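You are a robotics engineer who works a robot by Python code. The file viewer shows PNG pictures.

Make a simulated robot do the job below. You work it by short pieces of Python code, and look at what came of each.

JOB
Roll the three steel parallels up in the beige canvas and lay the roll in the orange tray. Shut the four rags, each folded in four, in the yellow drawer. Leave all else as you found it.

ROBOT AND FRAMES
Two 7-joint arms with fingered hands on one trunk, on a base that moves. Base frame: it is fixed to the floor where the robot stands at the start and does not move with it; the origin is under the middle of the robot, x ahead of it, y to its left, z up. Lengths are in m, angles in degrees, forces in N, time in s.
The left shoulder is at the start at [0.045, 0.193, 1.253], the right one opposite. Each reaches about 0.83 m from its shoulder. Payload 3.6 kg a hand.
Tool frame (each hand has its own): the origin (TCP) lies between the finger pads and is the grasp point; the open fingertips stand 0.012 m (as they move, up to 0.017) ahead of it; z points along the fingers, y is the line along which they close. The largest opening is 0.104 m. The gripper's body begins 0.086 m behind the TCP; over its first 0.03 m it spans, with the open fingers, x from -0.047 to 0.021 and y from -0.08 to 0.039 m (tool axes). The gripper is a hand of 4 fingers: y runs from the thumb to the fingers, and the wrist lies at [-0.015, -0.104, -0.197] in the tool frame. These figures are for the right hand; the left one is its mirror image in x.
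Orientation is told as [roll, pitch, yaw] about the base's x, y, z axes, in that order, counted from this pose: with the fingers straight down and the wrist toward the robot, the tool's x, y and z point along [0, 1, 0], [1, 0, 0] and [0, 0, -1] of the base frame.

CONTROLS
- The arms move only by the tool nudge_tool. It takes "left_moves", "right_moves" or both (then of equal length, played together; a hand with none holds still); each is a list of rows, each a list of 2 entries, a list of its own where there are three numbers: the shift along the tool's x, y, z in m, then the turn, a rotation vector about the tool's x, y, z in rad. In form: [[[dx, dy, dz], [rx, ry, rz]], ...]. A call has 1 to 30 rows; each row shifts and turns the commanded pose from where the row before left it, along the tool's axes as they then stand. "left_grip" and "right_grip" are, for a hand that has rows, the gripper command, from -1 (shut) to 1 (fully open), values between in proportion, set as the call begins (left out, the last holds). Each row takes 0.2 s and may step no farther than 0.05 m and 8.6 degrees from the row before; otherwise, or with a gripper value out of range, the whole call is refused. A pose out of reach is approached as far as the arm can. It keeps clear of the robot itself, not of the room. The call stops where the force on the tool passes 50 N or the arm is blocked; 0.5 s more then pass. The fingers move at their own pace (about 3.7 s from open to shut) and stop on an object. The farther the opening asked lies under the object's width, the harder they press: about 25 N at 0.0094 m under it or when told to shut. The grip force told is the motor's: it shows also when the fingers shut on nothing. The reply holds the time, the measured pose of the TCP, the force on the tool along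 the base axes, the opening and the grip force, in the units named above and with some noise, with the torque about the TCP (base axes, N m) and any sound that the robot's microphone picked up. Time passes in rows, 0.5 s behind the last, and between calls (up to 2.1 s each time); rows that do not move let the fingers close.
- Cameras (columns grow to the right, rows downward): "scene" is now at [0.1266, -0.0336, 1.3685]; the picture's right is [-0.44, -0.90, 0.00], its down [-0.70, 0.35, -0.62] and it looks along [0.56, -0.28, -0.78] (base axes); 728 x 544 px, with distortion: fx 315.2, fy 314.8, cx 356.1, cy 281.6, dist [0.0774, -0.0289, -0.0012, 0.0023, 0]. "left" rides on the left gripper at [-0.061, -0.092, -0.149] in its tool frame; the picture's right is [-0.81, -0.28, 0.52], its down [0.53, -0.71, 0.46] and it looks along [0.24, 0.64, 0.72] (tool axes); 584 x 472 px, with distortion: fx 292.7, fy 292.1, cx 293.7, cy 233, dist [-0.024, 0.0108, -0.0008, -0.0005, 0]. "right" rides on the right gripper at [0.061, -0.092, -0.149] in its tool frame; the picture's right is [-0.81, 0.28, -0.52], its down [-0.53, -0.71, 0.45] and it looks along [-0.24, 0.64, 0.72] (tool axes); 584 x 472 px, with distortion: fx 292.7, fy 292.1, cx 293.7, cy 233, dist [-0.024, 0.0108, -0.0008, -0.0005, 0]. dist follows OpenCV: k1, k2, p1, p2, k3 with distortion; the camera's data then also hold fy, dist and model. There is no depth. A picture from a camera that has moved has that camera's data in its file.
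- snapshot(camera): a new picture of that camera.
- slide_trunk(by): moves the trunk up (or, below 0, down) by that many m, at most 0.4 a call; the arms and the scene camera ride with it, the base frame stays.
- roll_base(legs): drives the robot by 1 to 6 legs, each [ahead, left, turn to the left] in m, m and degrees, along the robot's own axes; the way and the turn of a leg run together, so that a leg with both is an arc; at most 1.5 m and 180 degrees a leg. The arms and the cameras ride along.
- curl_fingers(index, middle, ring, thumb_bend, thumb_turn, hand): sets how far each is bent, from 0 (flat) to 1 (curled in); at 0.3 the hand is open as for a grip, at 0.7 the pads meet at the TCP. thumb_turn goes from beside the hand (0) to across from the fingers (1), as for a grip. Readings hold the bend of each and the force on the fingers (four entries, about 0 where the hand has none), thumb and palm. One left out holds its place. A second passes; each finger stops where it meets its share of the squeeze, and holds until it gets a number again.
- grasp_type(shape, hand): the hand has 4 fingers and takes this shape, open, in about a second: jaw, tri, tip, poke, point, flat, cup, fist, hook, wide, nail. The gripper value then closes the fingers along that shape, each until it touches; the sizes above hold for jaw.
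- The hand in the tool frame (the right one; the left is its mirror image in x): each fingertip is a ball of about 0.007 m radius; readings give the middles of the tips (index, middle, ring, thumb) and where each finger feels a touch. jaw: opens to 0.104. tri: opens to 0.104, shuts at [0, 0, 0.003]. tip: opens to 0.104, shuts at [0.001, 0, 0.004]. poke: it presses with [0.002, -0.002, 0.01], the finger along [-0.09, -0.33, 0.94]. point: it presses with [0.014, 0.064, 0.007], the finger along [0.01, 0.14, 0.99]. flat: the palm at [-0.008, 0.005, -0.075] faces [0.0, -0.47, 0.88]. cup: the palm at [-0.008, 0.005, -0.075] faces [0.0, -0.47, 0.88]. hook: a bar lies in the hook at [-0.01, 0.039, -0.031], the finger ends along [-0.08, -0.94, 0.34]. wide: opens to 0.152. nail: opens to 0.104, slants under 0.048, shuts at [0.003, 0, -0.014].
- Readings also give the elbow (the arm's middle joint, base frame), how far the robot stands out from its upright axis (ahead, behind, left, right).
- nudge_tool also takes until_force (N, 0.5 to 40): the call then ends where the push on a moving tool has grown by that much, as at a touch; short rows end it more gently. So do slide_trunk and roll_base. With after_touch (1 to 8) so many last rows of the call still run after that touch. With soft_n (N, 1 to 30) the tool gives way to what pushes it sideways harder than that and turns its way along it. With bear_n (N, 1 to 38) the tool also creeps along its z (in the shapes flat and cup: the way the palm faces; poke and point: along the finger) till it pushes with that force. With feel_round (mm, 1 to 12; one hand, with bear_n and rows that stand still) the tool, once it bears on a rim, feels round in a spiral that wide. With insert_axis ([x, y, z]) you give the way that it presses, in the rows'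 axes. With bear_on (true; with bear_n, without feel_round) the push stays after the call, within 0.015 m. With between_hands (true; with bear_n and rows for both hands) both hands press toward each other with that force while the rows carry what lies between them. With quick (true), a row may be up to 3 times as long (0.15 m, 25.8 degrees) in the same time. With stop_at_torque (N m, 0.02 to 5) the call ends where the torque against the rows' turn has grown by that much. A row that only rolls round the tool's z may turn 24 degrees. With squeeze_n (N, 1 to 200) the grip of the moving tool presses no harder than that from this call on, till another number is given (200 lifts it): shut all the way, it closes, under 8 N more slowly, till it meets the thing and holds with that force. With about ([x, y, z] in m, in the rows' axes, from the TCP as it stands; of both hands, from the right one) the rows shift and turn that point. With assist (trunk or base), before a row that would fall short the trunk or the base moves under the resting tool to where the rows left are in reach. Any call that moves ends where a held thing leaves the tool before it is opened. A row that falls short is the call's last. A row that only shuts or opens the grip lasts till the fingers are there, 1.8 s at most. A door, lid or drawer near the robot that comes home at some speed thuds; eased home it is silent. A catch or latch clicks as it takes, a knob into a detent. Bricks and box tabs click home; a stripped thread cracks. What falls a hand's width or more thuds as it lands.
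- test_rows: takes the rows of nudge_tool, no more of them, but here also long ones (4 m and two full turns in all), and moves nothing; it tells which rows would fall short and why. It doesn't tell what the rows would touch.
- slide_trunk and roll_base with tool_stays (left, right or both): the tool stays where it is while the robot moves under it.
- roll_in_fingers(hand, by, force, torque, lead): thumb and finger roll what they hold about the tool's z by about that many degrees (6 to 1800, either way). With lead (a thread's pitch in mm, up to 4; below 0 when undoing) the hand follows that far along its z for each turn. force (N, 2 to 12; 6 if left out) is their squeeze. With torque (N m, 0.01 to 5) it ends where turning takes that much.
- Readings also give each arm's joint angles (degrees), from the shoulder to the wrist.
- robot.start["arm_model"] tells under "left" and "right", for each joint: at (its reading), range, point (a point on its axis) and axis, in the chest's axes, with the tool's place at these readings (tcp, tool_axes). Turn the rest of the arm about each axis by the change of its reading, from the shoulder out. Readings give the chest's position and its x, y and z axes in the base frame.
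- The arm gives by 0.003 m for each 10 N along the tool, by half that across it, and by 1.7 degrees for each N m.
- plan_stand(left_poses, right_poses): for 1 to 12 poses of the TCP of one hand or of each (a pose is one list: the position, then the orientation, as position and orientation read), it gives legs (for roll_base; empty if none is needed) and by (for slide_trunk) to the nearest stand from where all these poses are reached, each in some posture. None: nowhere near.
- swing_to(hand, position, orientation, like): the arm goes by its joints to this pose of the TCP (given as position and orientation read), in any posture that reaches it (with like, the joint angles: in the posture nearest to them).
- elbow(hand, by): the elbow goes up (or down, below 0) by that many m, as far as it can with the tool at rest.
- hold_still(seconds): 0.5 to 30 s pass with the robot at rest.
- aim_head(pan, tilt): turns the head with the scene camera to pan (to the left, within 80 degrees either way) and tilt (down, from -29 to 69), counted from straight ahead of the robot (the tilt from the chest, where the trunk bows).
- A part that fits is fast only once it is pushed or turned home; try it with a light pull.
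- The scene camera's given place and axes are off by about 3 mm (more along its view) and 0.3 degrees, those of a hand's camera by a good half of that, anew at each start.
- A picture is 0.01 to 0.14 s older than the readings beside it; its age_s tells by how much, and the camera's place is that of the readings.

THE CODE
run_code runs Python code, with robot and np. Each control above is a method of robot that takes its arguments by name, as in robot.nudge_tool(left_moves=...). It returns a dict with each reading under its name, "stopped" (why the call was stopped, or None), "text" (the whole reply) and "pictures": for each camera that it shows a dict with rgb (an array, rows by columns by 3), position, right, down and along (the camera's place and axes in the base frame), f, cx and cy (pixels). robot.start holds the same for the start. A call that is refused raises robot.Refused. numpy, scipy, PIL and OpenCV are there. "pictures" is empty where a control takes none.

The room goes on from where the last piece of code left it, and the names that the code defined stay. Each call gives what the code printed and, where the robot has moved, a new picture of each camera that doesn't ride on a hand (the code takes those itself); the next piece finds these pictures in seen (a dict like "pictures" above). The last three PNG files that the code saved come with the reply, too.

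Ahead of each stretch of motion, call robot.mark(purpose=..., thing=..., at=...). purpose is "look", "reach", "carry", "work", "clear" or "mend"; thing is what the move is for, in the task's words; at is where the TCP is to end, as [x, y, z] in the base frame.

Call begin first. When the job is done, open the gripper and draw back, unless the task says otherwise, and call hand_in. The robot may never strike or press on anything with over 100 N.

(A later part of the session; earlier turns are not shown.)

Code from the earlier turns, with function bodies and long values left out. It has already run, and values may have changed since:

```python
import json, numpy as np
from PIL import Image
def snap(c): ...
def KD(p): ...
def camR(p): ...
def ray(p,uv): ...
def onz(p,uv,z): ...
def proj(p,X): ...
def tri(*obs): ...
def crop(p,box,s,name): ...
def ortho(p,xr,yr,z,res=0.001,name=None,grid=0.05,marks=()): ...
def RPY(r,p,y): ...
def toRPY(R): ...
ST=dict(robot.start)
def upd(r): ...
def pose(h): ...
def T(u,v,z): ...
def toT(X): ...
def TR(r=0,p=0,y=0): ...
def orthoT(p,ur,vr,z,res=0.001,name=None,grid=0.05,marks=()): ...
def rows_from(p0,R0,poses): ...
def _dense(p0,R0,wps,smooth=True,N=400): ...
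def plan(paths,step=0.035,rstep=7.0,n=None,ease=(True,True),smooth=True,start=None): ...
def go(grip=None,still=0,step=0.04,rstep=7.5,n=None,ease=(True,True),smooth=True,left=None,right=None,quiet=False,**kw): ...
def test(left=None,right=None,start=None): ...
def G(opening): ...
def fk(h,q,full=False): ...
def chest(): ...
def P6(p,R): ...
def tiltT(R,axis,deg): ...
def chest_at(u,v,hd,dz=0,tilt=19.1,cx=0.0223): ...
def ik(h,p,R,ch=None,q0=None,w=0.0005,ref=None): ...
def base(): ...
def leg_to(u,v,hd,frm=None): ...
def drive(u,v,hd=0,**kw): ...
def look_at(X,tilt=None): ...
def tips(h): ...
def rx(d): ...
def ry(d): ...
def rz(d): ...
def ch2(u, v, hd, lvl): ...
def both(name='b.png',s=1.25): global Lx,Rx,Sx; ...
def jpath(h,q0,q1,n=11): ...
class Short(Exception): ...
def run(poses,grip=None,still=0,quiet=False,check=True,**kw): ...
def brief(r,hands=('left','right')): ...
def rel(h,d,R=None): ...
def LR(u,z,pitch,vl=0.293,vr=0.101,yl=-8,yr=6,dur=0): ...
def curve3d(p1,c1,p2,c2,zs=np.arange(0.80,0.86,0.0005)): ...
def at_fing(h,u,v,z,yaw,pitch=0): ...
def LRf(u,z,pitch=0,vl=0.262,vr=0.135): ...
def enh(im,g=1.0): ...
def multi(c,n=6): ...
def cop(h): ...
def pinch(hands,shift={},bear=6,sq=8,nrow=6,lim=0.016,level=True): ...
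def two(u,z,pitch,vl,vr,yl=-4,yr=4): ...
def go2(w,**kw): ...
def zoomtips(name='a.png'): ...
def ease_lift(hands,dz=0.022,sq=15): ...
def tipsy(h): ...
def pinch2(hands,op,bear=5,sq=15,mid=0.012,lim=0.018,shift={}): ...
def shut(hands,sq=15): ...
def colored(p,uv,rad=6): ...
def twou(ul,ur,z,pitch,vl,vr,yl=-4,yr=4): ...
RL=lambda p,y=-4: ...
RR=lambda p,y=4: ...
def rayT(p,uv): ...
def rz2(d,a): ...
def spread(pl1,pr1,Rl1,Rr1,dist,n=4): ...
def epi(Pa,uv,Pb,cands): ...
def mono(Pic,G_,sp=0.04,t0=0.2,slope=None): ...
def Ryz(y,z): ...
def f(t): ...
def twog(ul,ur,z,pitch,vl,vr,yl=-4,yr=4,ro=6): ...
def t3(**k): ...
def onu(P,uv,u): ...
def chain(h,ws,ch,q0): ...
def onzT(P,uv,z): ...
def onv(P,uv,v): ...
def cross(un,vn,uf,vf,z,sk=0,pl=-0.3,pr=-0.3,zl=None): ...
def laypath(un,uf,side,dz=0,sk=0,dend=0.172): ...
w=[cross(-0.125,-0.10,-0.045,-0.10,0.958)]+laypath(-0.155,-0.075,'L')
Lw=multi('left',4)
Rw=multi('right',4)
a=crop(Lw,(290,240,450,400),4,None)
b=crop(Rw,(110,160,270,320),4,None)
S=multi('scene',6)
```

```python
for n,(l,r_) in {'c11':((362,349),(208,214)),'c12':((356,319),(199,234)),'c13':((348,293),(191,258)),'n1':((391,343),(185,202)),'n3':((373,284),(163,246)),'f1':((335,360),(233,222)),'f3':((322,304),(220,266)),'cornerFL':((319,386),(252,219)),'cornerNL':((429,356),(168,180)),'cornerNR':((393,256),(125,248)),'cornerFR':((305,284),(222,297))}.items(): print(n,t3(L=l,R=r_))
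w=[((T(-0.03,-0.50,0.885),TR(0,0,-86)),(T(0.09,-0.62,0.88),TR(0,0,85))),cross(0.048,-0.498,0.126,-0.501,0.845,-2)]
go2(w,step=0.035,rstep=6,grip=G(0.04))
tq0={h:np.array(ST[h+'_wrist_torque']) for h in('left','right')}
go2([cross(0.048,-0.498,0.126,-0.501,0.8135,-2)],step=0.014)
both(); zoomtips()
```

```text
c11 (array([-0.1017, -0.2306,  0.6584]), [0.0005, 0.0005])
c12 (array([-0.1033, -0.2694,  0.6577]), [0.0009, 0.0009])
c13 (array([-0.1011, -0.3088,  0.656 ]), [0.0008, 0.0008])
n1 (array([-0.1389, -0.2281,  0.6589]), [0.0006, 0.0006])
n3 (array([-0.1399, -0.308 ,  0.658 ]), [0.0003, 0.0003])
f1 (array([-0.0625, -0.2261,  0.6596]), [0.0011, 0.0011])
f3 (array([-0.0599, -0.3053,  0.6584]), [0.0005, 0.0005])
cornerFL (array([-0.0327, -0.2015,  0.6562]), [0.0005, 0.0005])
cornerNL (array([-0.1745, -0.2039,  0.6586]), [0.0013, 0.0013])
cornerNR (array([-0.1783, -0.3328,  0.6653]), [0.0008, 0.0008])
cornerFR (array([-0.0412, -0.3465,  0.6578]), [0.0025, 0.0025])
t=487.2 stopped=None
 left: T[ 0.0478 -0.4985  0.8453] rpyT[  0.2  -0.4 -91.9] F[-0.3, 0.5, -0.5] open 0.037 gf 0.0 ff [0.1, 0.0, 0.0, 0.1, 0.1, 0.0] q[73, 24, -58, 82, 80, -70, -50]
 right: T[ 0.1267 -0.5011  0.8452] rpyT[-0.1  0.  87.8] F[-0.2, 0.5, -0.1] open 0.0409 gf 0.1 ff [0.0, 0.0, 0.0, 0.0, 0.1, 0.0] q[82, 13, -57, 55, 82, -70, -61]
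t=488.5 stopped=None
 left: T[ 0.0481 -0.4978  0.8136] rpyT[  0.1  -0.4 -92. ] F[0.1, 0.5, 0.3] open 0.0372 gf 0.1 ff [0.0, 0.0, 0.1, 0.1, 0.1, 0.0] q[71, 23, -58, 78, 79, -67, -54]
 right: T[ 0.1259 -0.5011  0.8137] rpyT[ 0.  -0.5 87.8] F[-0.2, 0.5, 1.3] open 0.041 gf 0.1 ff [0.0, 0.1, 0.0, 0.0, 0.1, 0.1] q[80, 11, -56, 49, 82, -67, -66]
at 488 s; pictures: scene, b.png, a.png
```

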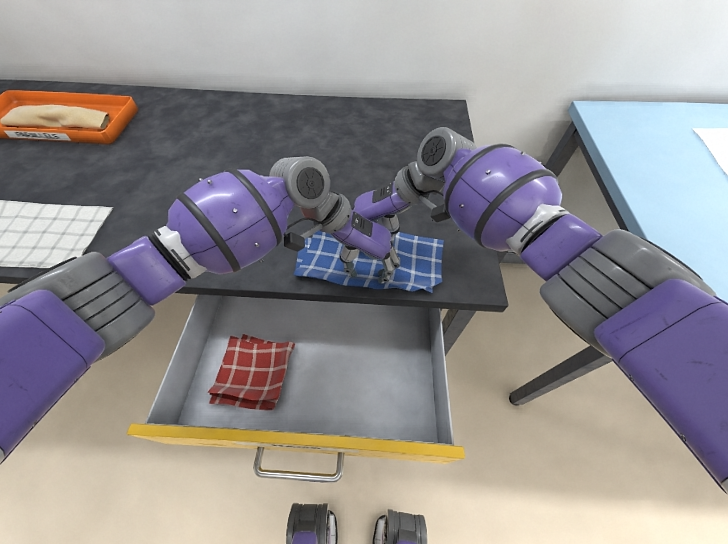

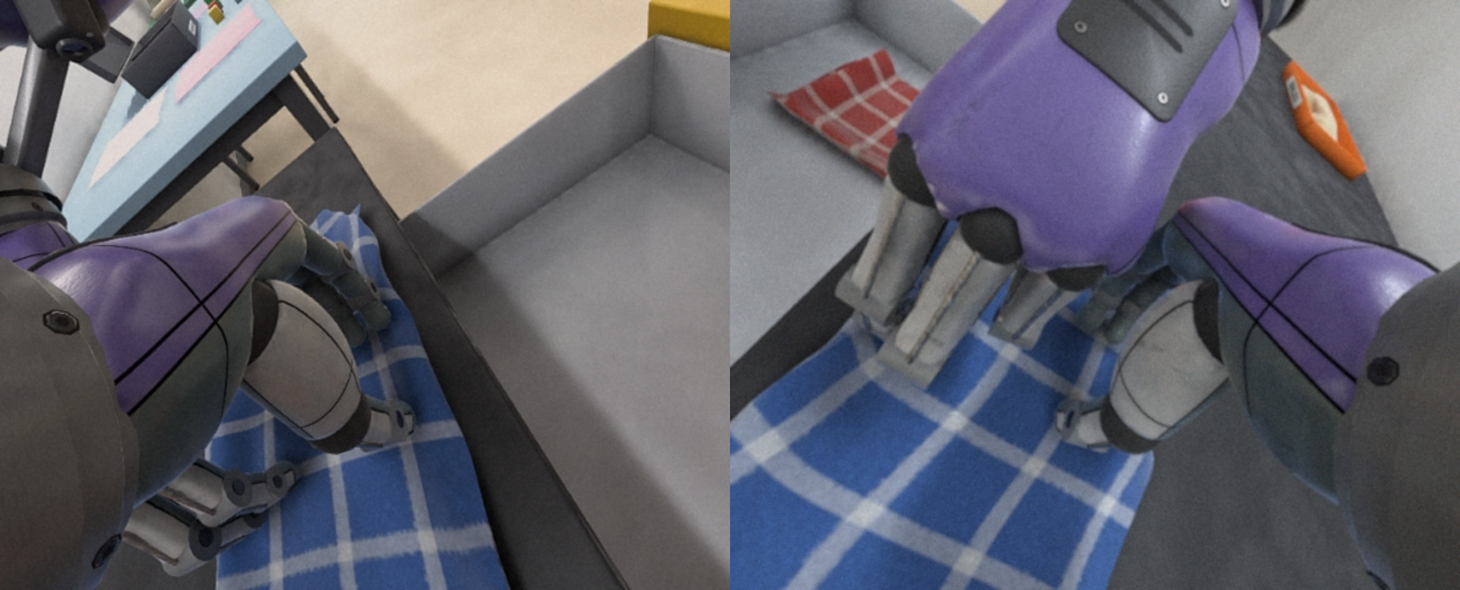

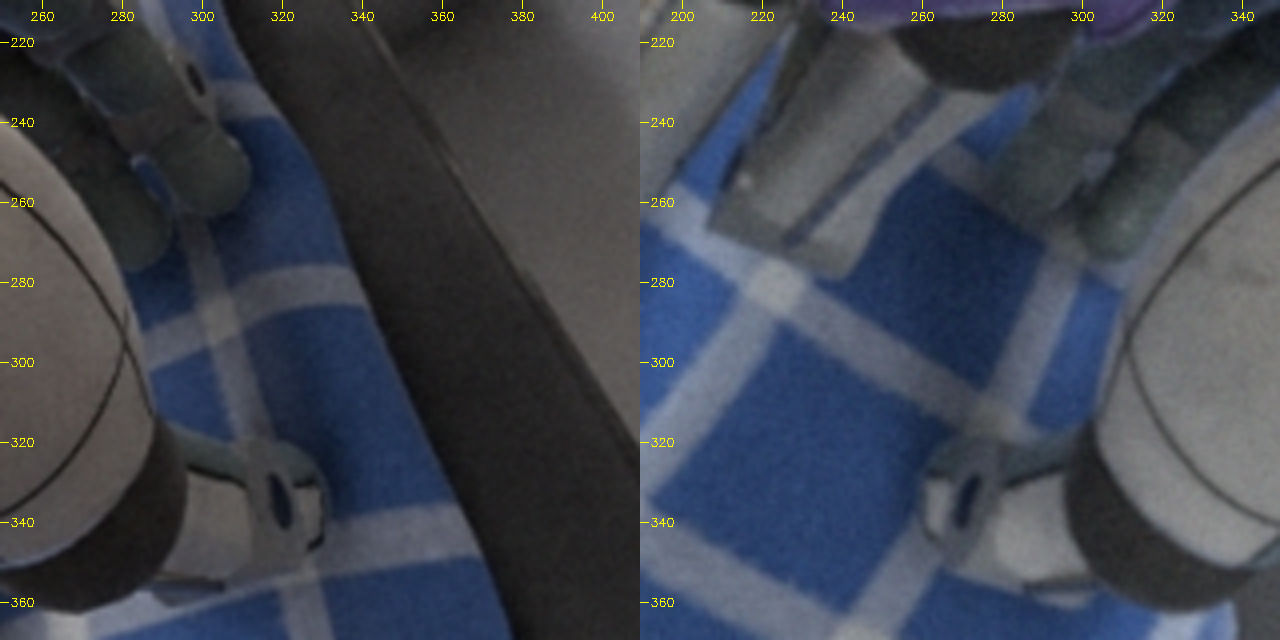

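```python
pinch2(['left','right'],0.04,bear=5,mid=0.012)
both(); zoomtips()
```

```text
cop {'left': (-0.0128, -0.0083, -5.4), 'right': (-0.0346, -0.001, -6.7)} [array([ 0.0483, -0.4977,  0.813 ]), array([ 0.1258, -0.5004,  0.8137])]
cop {'left': (-0.013, -0.0102, -5.1), 'right': (-0.0396, -0.0028, -4.3)}
stage1 left [ 0.0484 -0.499   0.8129] [0.0, -0.5, 4.9] 0.007 0.5 [[0.0089, 0.0052], [0.0077, 0.0027], [-0.0095, 0.0017]]
stage1 right [ 0.1256 -0.5001  0.813 ] [-0.4, 1.3, 4.2] 0.0071 1.0 [[0.0091, 0.003], [0.0091, 0.0045], [-0.0091, 0.0017]]
at 493 s; pictures: scene, b.png, a.png
```

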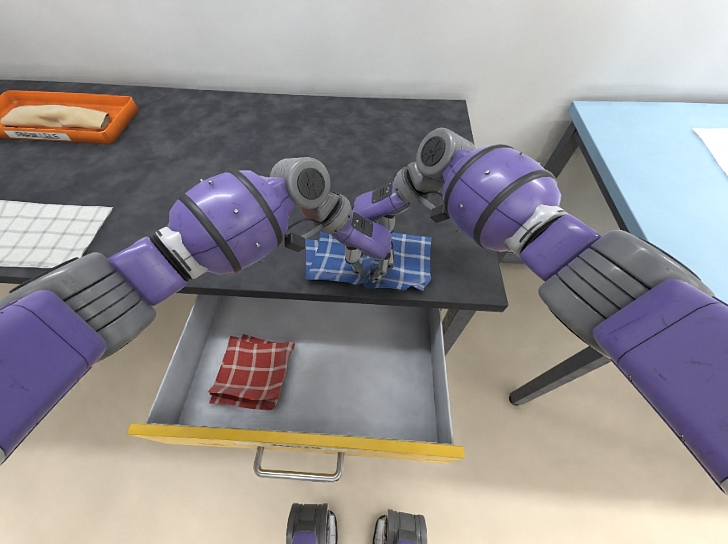

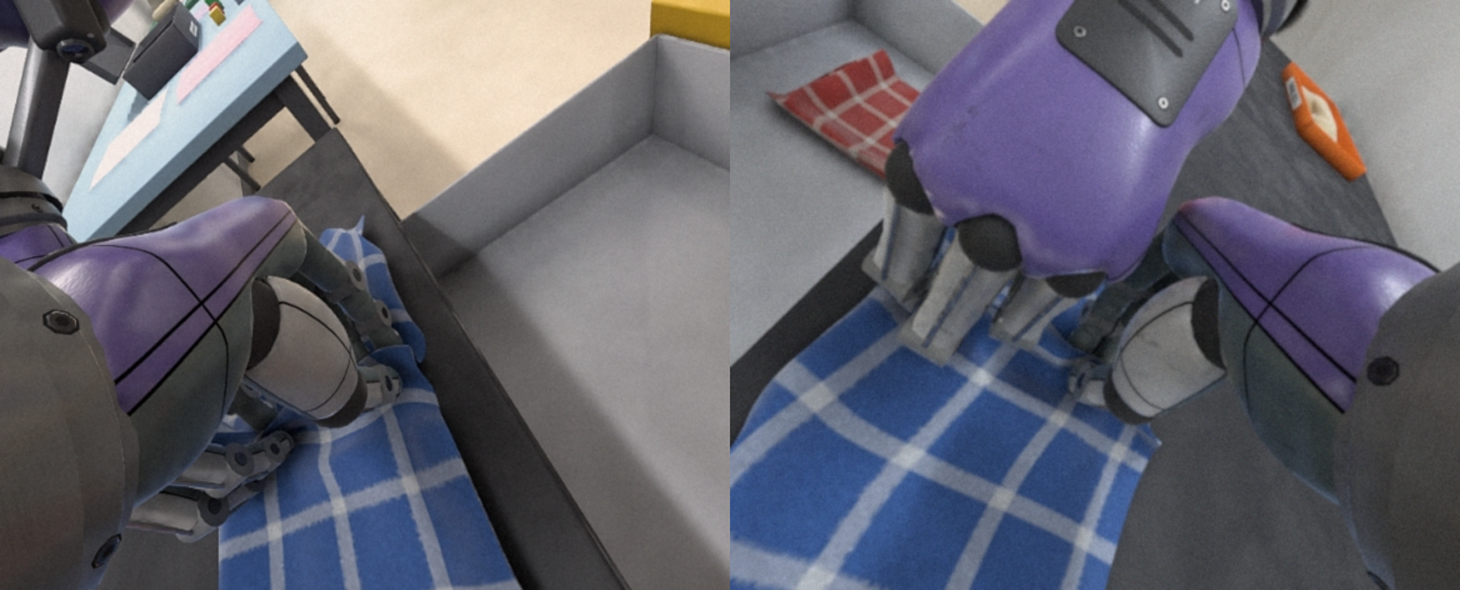

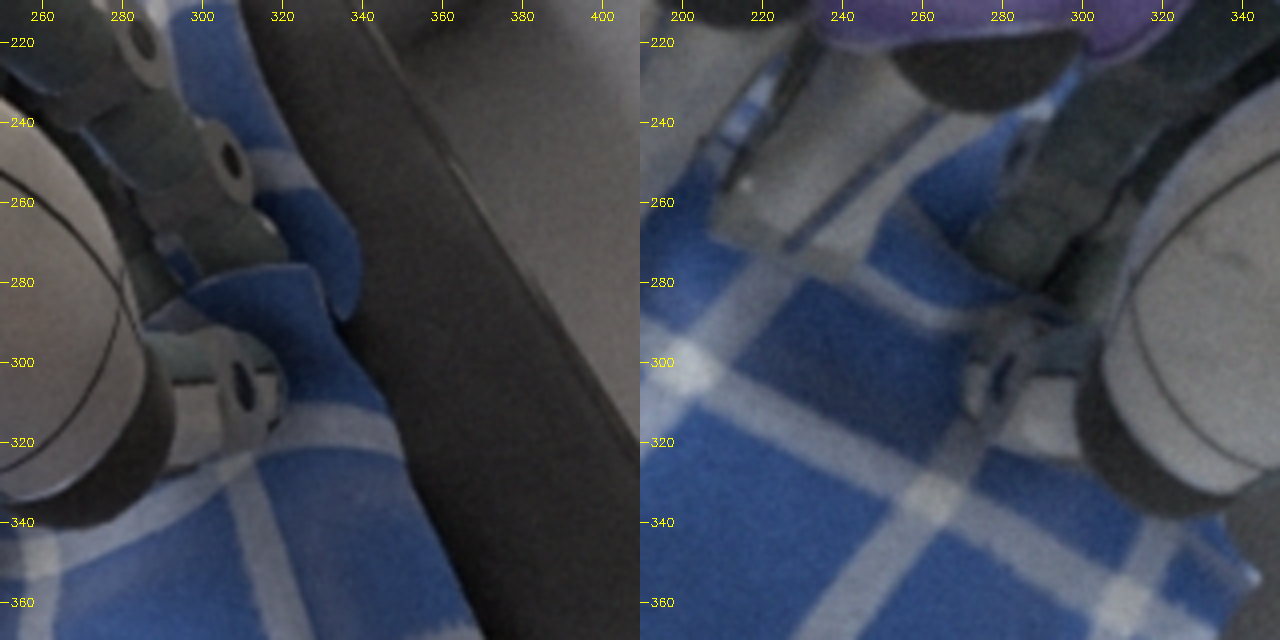

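```python
shut(['left','right'])
robot.mark(purpose='work',thing='blue rag',at=T(0.087,-0.50,0.98).round(3).tolist())
go2([cross(0.048,-0.498,0.126,-0.501,0.865,-2)],step=0.014)
both(); S=multi('scene',3); crop(S,(280,190,460,310),7,'s.png')
```

```text
shut left [ 0.0484 -0.4978  0.8133] [0.9, 0.8, 2.2] 0.0056 15.4 [[0.0072, 0.0029], [0.0073, 0.0011], [-0.0077, 0.0023]] None
shut right [ 0.1253 -0.5007  0.8128] [-0.9, 1.1, 2.0] 0.0064 14.7 [[0.008, 0.0033], [0.0081, 0.0028], [-0.0085, 0.0017]] None
t=495.4 stopped=None
 left: T[ 0.0478 -0.498   0.864 ] rpyT[ -0.3  -0.4 -92.4] F[0.4, 0.4, -0.9] open 0.005 gf 15.5 ff [0.0, 0.0, 0.0, 0.0, 0.1, 0.0] q[74, 25, -56, 83, 81, -72, -49]
 right: T[ 0.126  -0.5008  0.864 ] rpyT[-0.1  0.  88.3] F[-0.4, 0.8, -0.2] open 0.0055 gf 14.9 ff [0.1, 0.1, 0.0, 0.0, 0.0, 0.1] q[82, 13, -56, 57, 82, -72, -59]
at 495 s; pictures: scene, b.png, s.png
```

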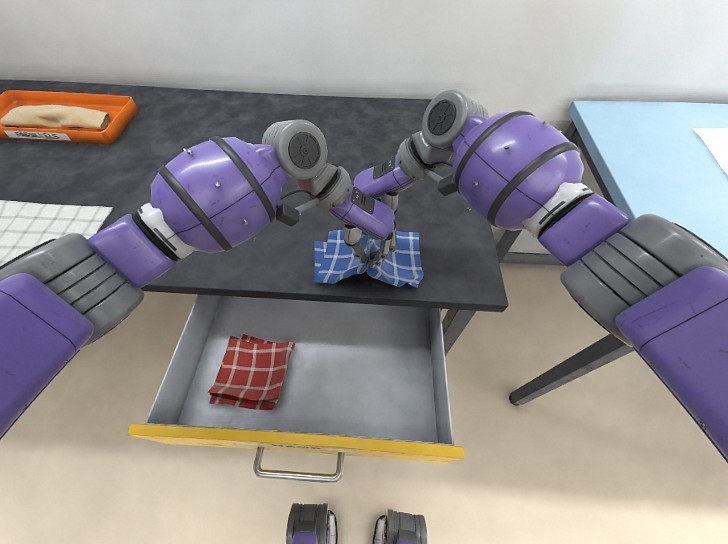

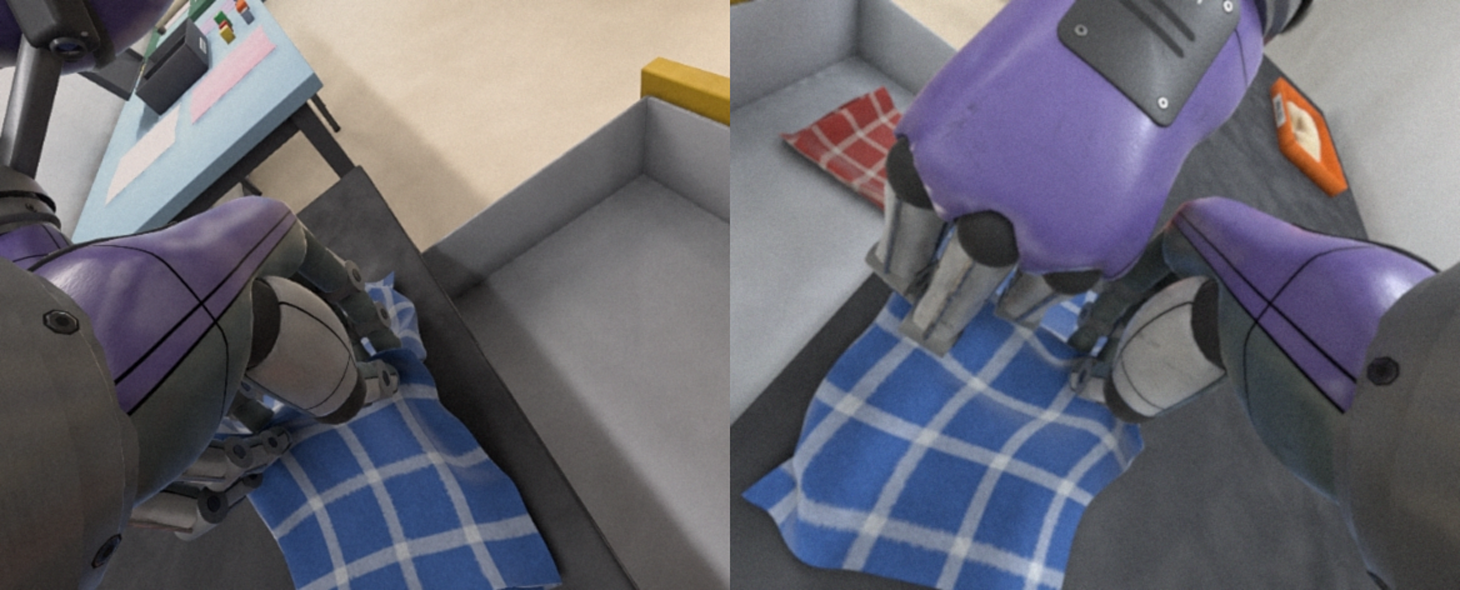

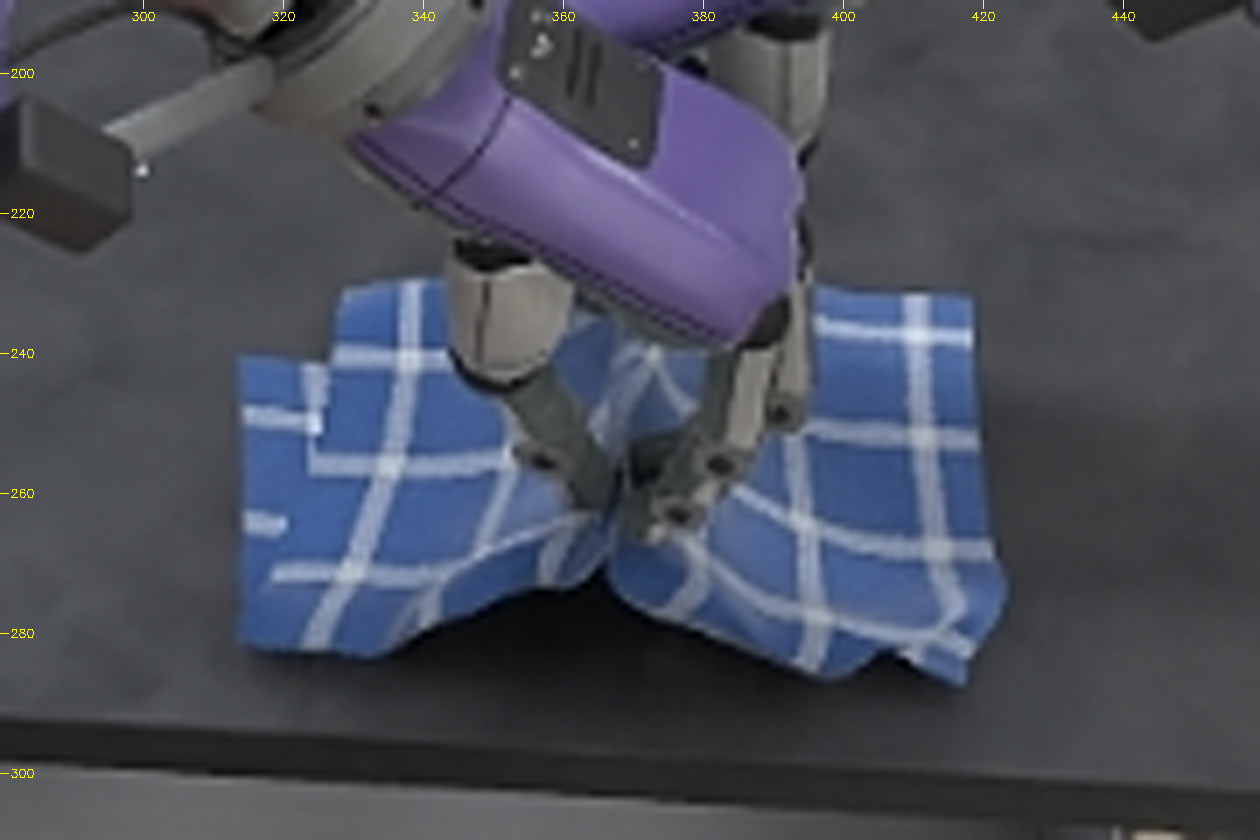

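```python
go2([cross(0.048,-0.50,0.126,-0.50,0.98,0)],step=0.02)
both(); S=multi('scene',3); crop(S,(280,150,460,310),6,'s.png')
w=[cross(-0.135,-0.68,-0.057,-0.68,0.965)]+laypath(-0.16,-0.082,'R',dend=0.165)
print(chain('left',[a for a,b in w],None,None)); print(chain('right',[b for a,b in w],None,None))
test(left=[a for a,b in w],right=[b for a,b in w])
```

```text
t=497.4 stopped=None
 left: T[ 0.0484 -0.5002  0.9797] rpyT[ -0.2   0.1 -89.9] F[0.2, 0.6, -0.7] open 0.005 gf 15.0 ff [0.0, 0.1, 0.1, 0.1, 0.1, 0.0] q[84, 26, -52, 92, 84, -82, -35]
 right: T[ 0.1263 -0.5003  0.9801] rpyT[ 0.1 -0.2 90.1] F[-0.2, 0.6, -0.2] open 0.0055 gf 15.1 ff [0.0, 0.1, 0.0, 0.0, 0.1, 0.1] q[92, 15, -53, 65, 86, -82, -51]
[([81, 6, -70, 113, 60, -78, 5], 0.0, 0.0), ([71, 4, -80, 106, 47, -68, 3], 0.0, 0.0), ([66, 12, -83, 106, 45, -60, -2], 0.0, 0.0), ([63, 24, -85, 109, 46, -53, -8], 0.0, 0.0), ([61, 32, -87, 106, 49, -43, -17], 0.0, 0.0), ([60, 40, -90, 102, 57, -33, -29], 0.0, 0.0)]
[([70, 64, -47, 118, 102, -74, -46], 0.0, 0.0), ([57, 68, -51, 115, 98, -61, -60], 0.0, 0.0), ([54, 59, -56, 110, 89, -56, -57], 0.0, 0.0), ([54, 48, -61, 106, 77, -55, -50], 0.0, 0.0), ([53, 37, -65, 97, 70, -51, -49], 0.0, 0.0), ([53, 25, -68, 86, 64, -48, -48], 0.0, 0.0)]
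every row is in reach
at 499 s; pictures: scene, b.png, s.png
```

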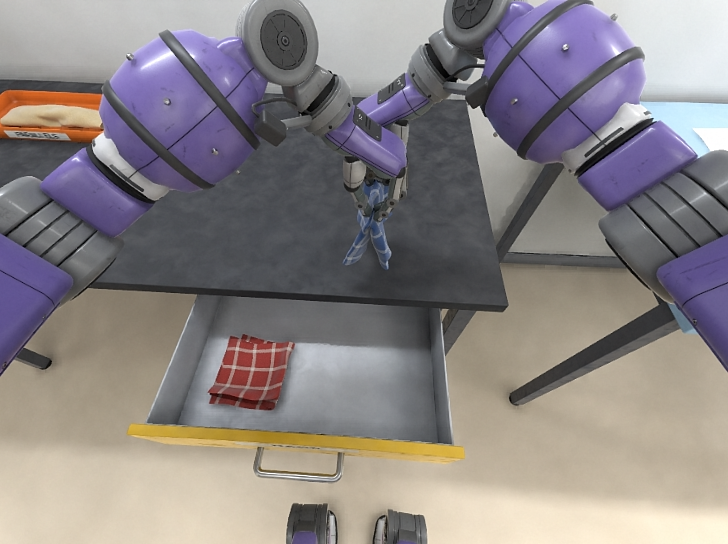

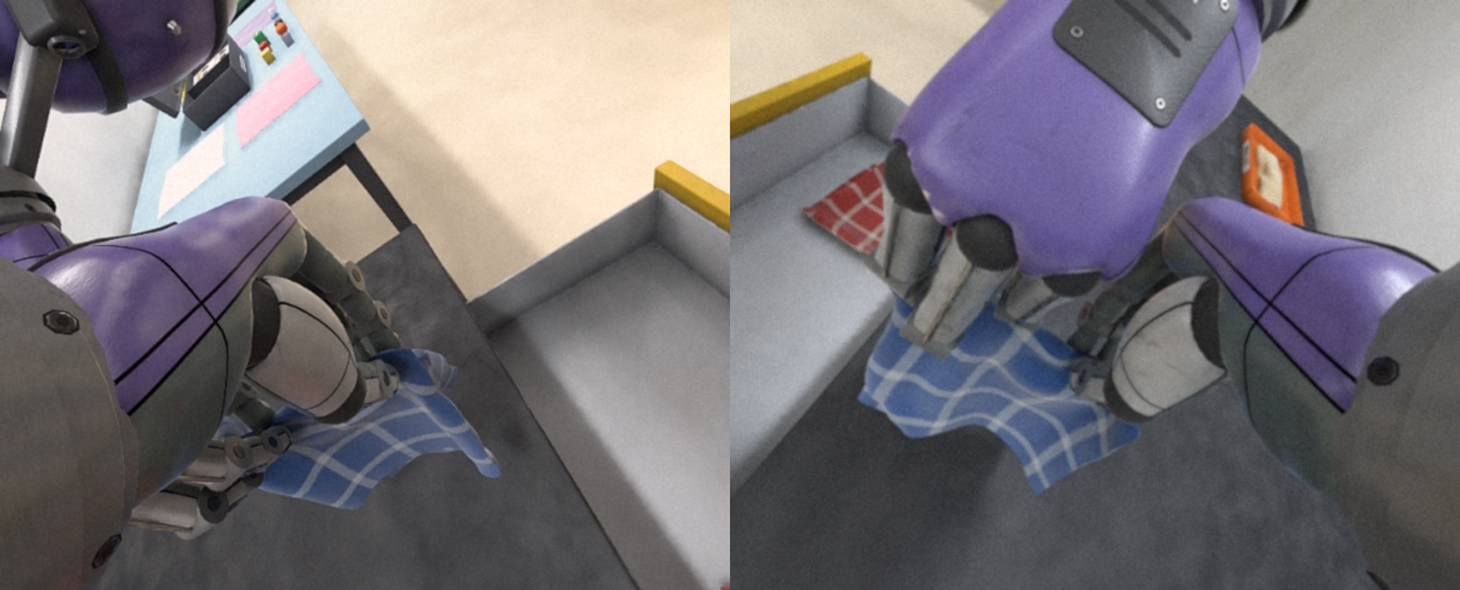

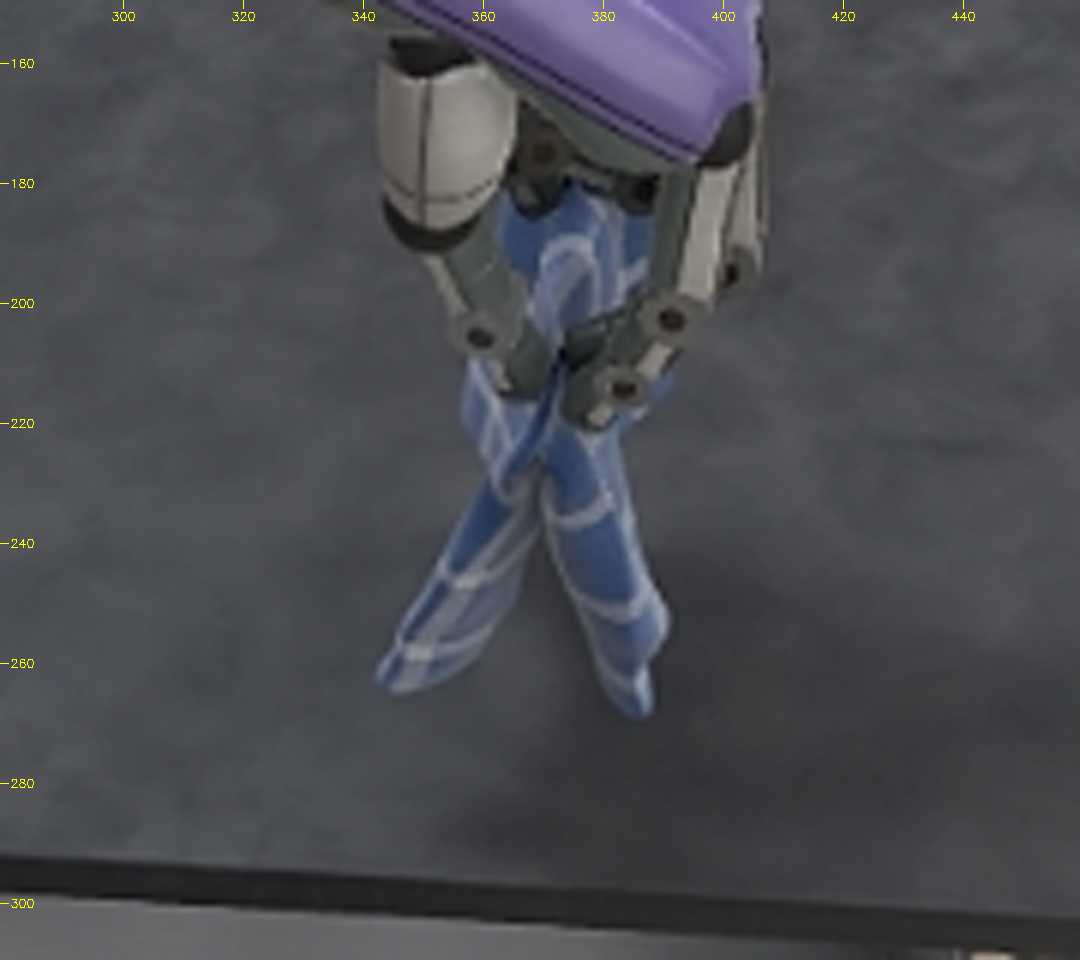

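```python
robot.mark(purpose='carry',thing='blue rag',at=T(-0.12,-0.482,0.676).round(3).tolist())
w=[cross(-0.135,-0.69,-0.057,-0.69,0.965)]+laypath(-0.16,-0.082,'R',dend=0.165)
go2(w,step=0.024)
both(); S=multi('scene',3); crop(S,(270,290,480,460),6,'s.png')
```

```text
t=505.5 stopped=None
 left: T[-0.159  -0.4826  0.6753] rpyT[  0.1  -0.4 -90. ] F[0.2, 0.1, 0.8] open 0.005 gf 14.9 ff [0.1, 0.0, 0.0, 0.0, 0.0, 0.1] q[58, 40, -88, 102, 57, -34, -30]
 right: T[-0.0822 -0.4806  0.6762] rpyT[ 0.2 -0.1 90.1] F[-0.2, 0.7, 0.2] open 0.0055 gf 15.6 ff [0.1, 0.0, 0.0, 0.0, 0.0, 0.0] q[49, 23, -61, 86, 61, -53, -50]
at 505 s; pictures: scene, b.png, s.png
```

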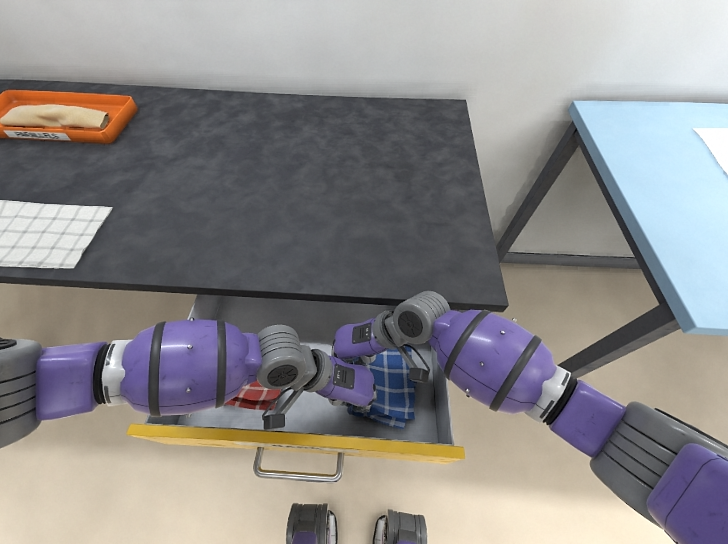

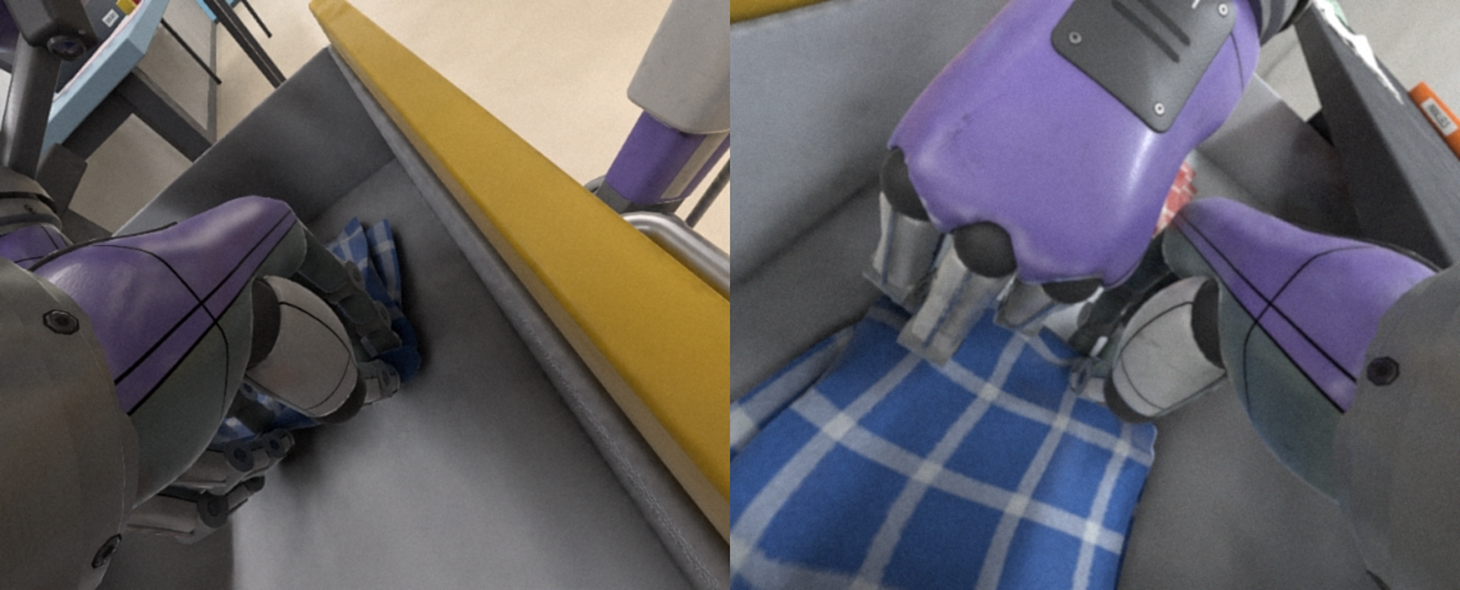

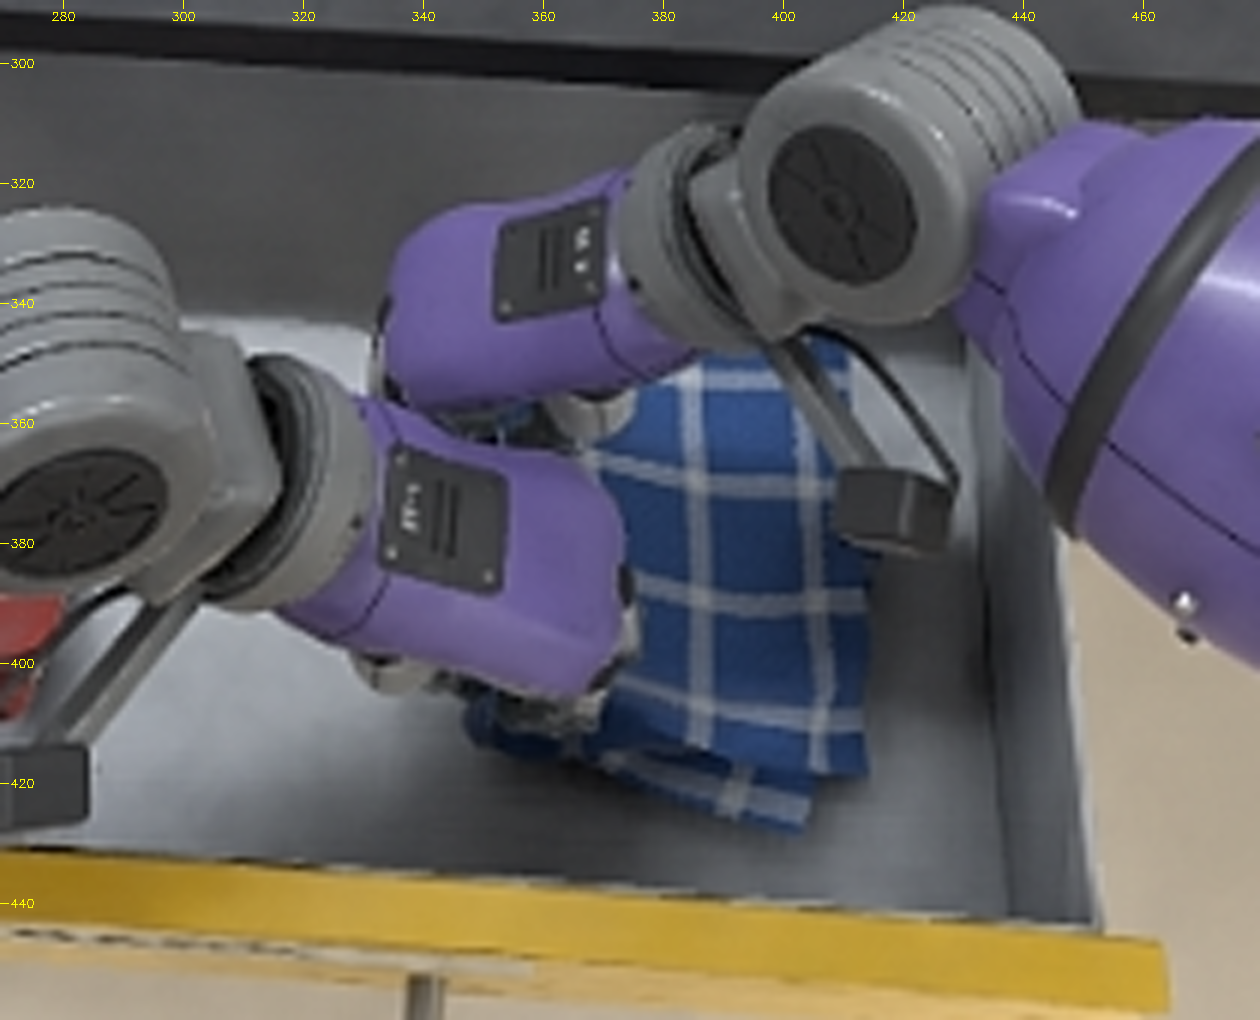

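```python
robot.mark(purpose='clear',thing='blue rag',at=T(0.03,-0.50,0.89).round(3).tolist())
go2([cross(-0.16,-0.478,-0.082,-0.478,0.682)],n=4,grip=G(0.028))
go2([cross(-0.16,-0.455,-0.082,-0.455,0.695),cross(-0.16,-0.44,-0.082,-0.45,0.76),((T(-0.12,-0.37,0.865),TR(0,0,-82)),(T(-0.06,-0.56,0.865),TR(0,0,82))),((T(0.0,-0.31,0.89),TR(0,0,-72)),(T(0.05,-0.69,0.89),TR(0,0,72)))],step=0.033)
both(); S=multi('scene',4); crop(S,(180,300,480,460),4.6,'s.png')
a=orthoT(S,(-0.25,0.02),(-0.68,-0.12),0.66,0.0005,'a.png')
```

```text
t=506.7 stopped=None
 left: T[-0.1607 -0.4787  0.6815] rpyT[  0.   -0.4 -90. ] F[0.0, 0.6, -0.9] open 0.028 gf 0.0 ff [0.0, 0.0, 0.1, 0.0, 0.0, 0.0] q[58, 41, -88, 104, 57, -34, -30]
 right: T[-0.082  -0.4779  0.6812] rpyT[-0.3 -0.7 89.6] F[-0.2, 0.7, -0.4] open 0.0288 gf 0.0 ff [0.0, 0.0, 0.0, 0.0, 0.1, 0.1] q[48, 23, -61, 87, 60, -52, -49]
t=510.0 stopped=None
 left: T[ 0.0004 -0.3103  0.8904] rpyT[ -0.1  -0.1 -72.4] F[-0.1, 0.7, -0.6] open 0.028 gf 0.0 ff [0.1, 0.0, 0.0, 0.0, 0.0, 0.0] q[81, 65, -73, 107, 97, -52, -41]
 right: T[ 0.051  -0.69    0.8903] rpyT[ 0.4 -0.2 72. ] F[-0.2, 0.5, 0.0] open 0.0288 gf 0.0 ff [0.1, 0.0, 0.0, 0.1, 0.0, 0.0] q[62, 47, -38, 94, 84, -74, -45]
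at 510 s; pictures: scene, b.png, s.png, a.png
```

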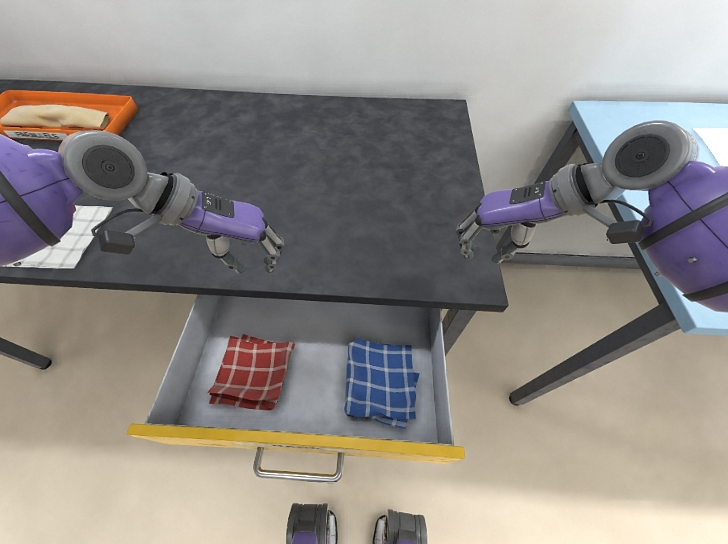

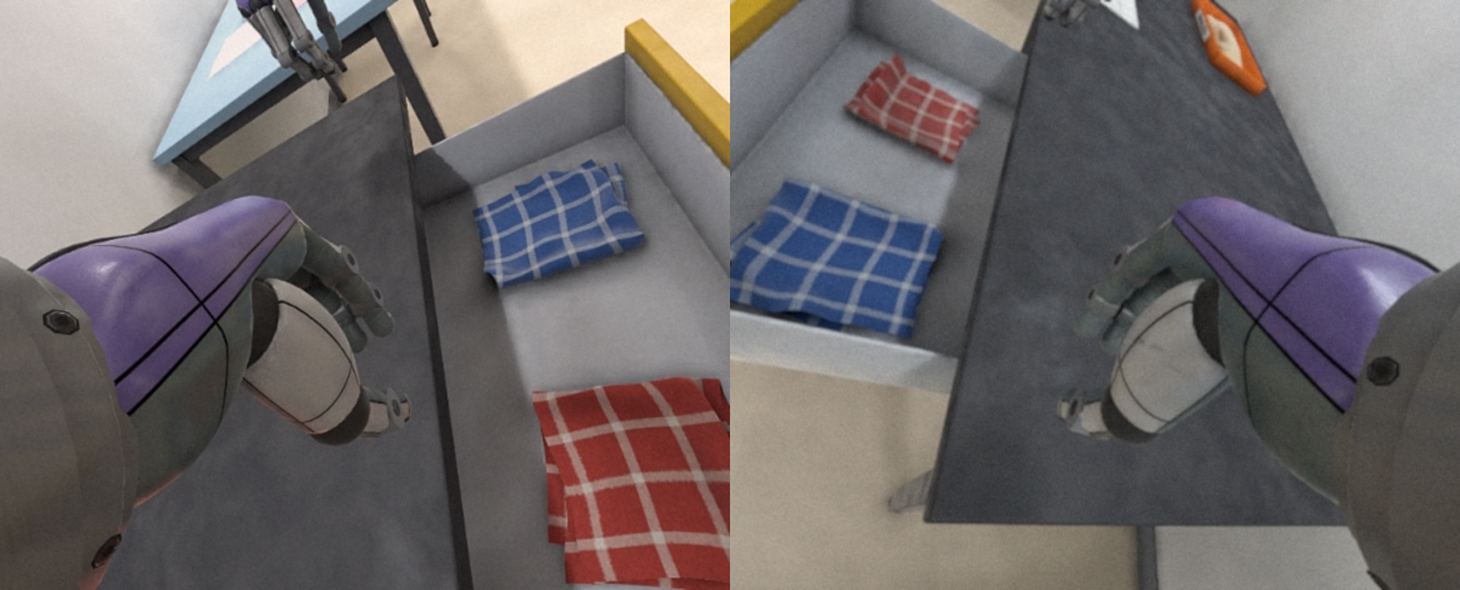

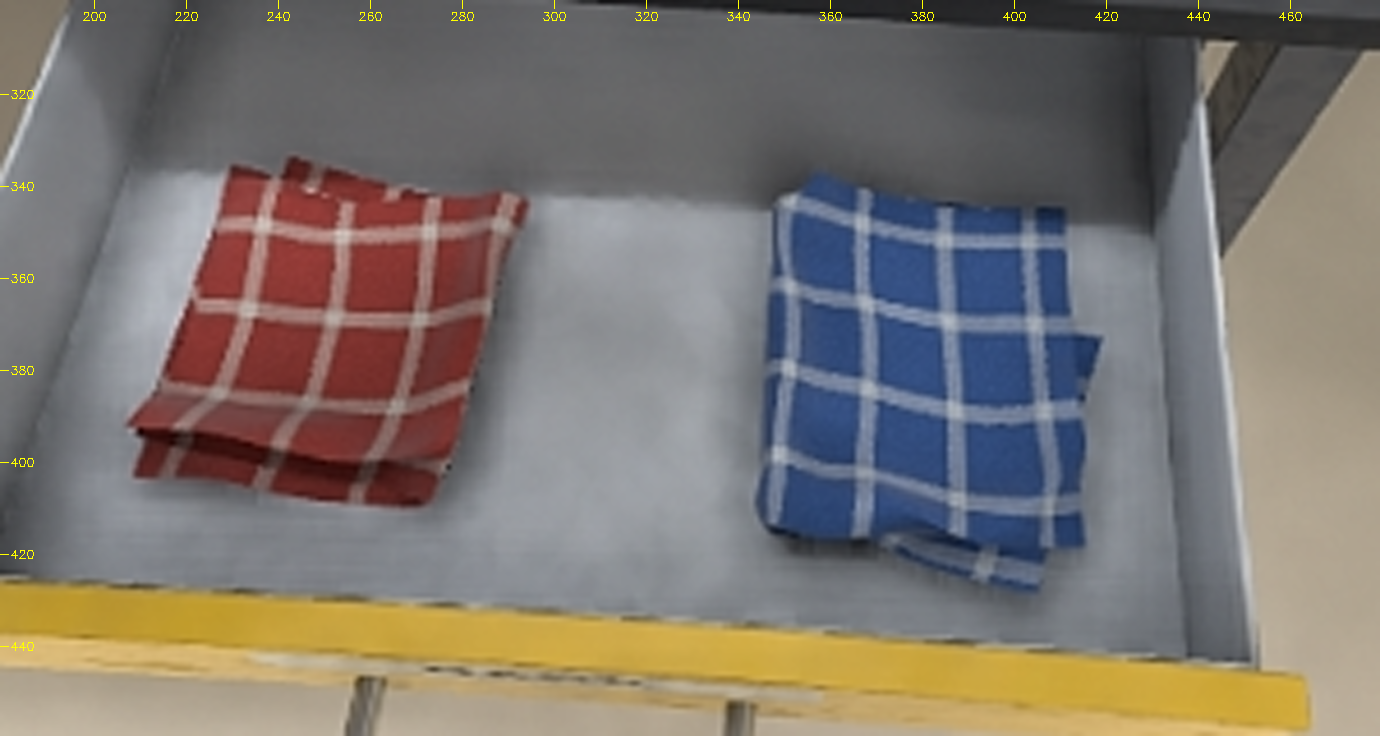

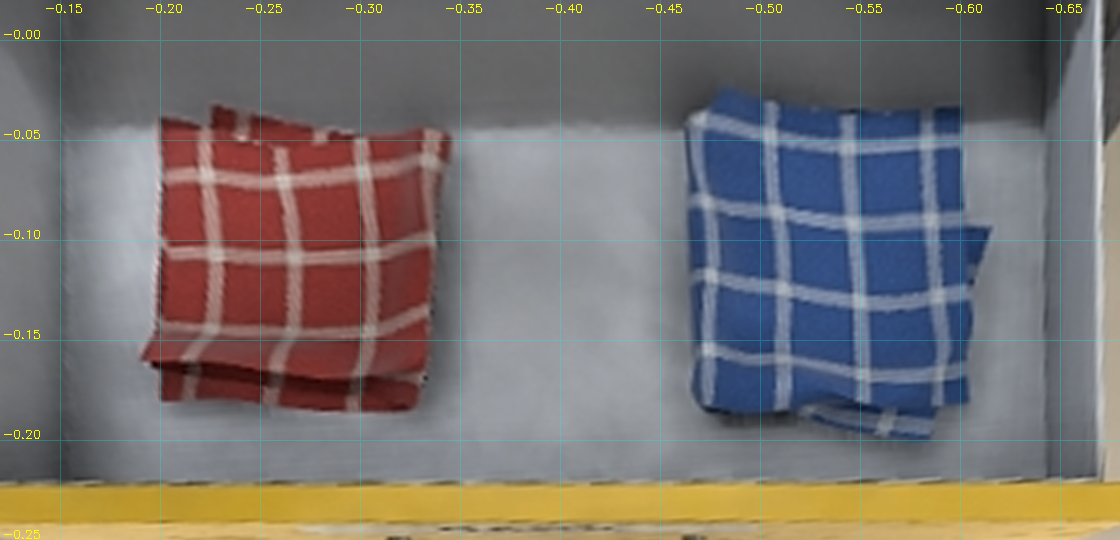

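```python
print(base())
p=snap('scene')
from PIL import Image
Image.fromarray(p['rgb']).save('s.png')
```

```text
(np.float64(-0.44401831378204665), np.float64(-0.5036667122474424), -0.2599999999999998)
at 510 s; pictures: s.png
```

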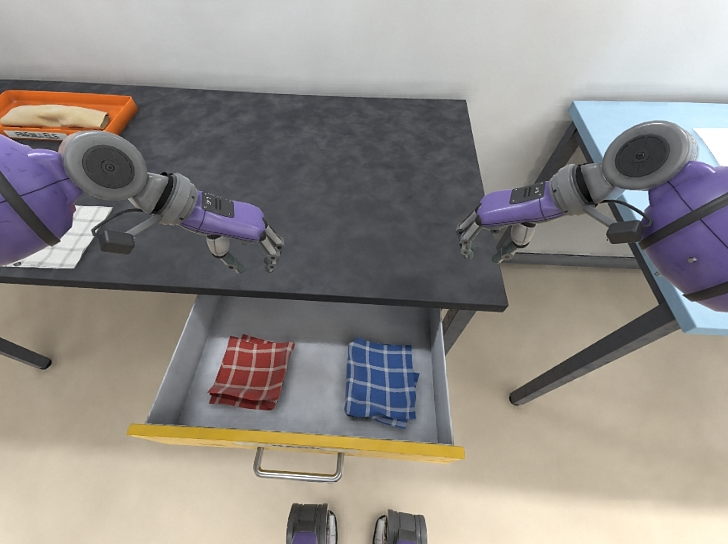

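```python
u0,v0,h0=base()
robot.mark(purpose='reach',thing='white rag',at=[float(x) for x in T(0.048,0.216,0.8135)])
l1=leg_to(-0.444,0.06,0); l2=[0.04,0.156,0]
r=upd(robot.roll_base(legs=[l1,l2])); brief(r); print(base(), r['stands out'])
S=multi('scene',4)
orthoT(S,(-0.05,0.30),(0.0,0.45),0.804,0.0006,'o.png')
```

```text
t=517.1 stopped=None
 left: T[0.0377 0.4072 0.8905] rpyT[  0.    0.  -72.1] F[0.0, 0.1, -0.6] open 0.028 gf 0.1 ff [0.0, 0.0, 0.0, 0.1, 0.0, 0.1] q[81, 65, -73, 107, 97, -51, -41]
 right: T[0.09   0.0279 0.8903] rpyT[ 0.3 -0.2 72.2] F[-0.4, 0.4, -0.1] open 0.0288 gf 0.1 ff [0.1, 0.0, 0.1, 0.1, 0.1, 0.0] q[62, 47, -38, 94, 83, -74, -44]
(np.float64(-0.40693136553902926), np.float64(0.21198057396974138), 0.040000000000000924) [0.55, 0.26, 0.53, 0.49]
at 517 s; pictures: scene, o.png
```

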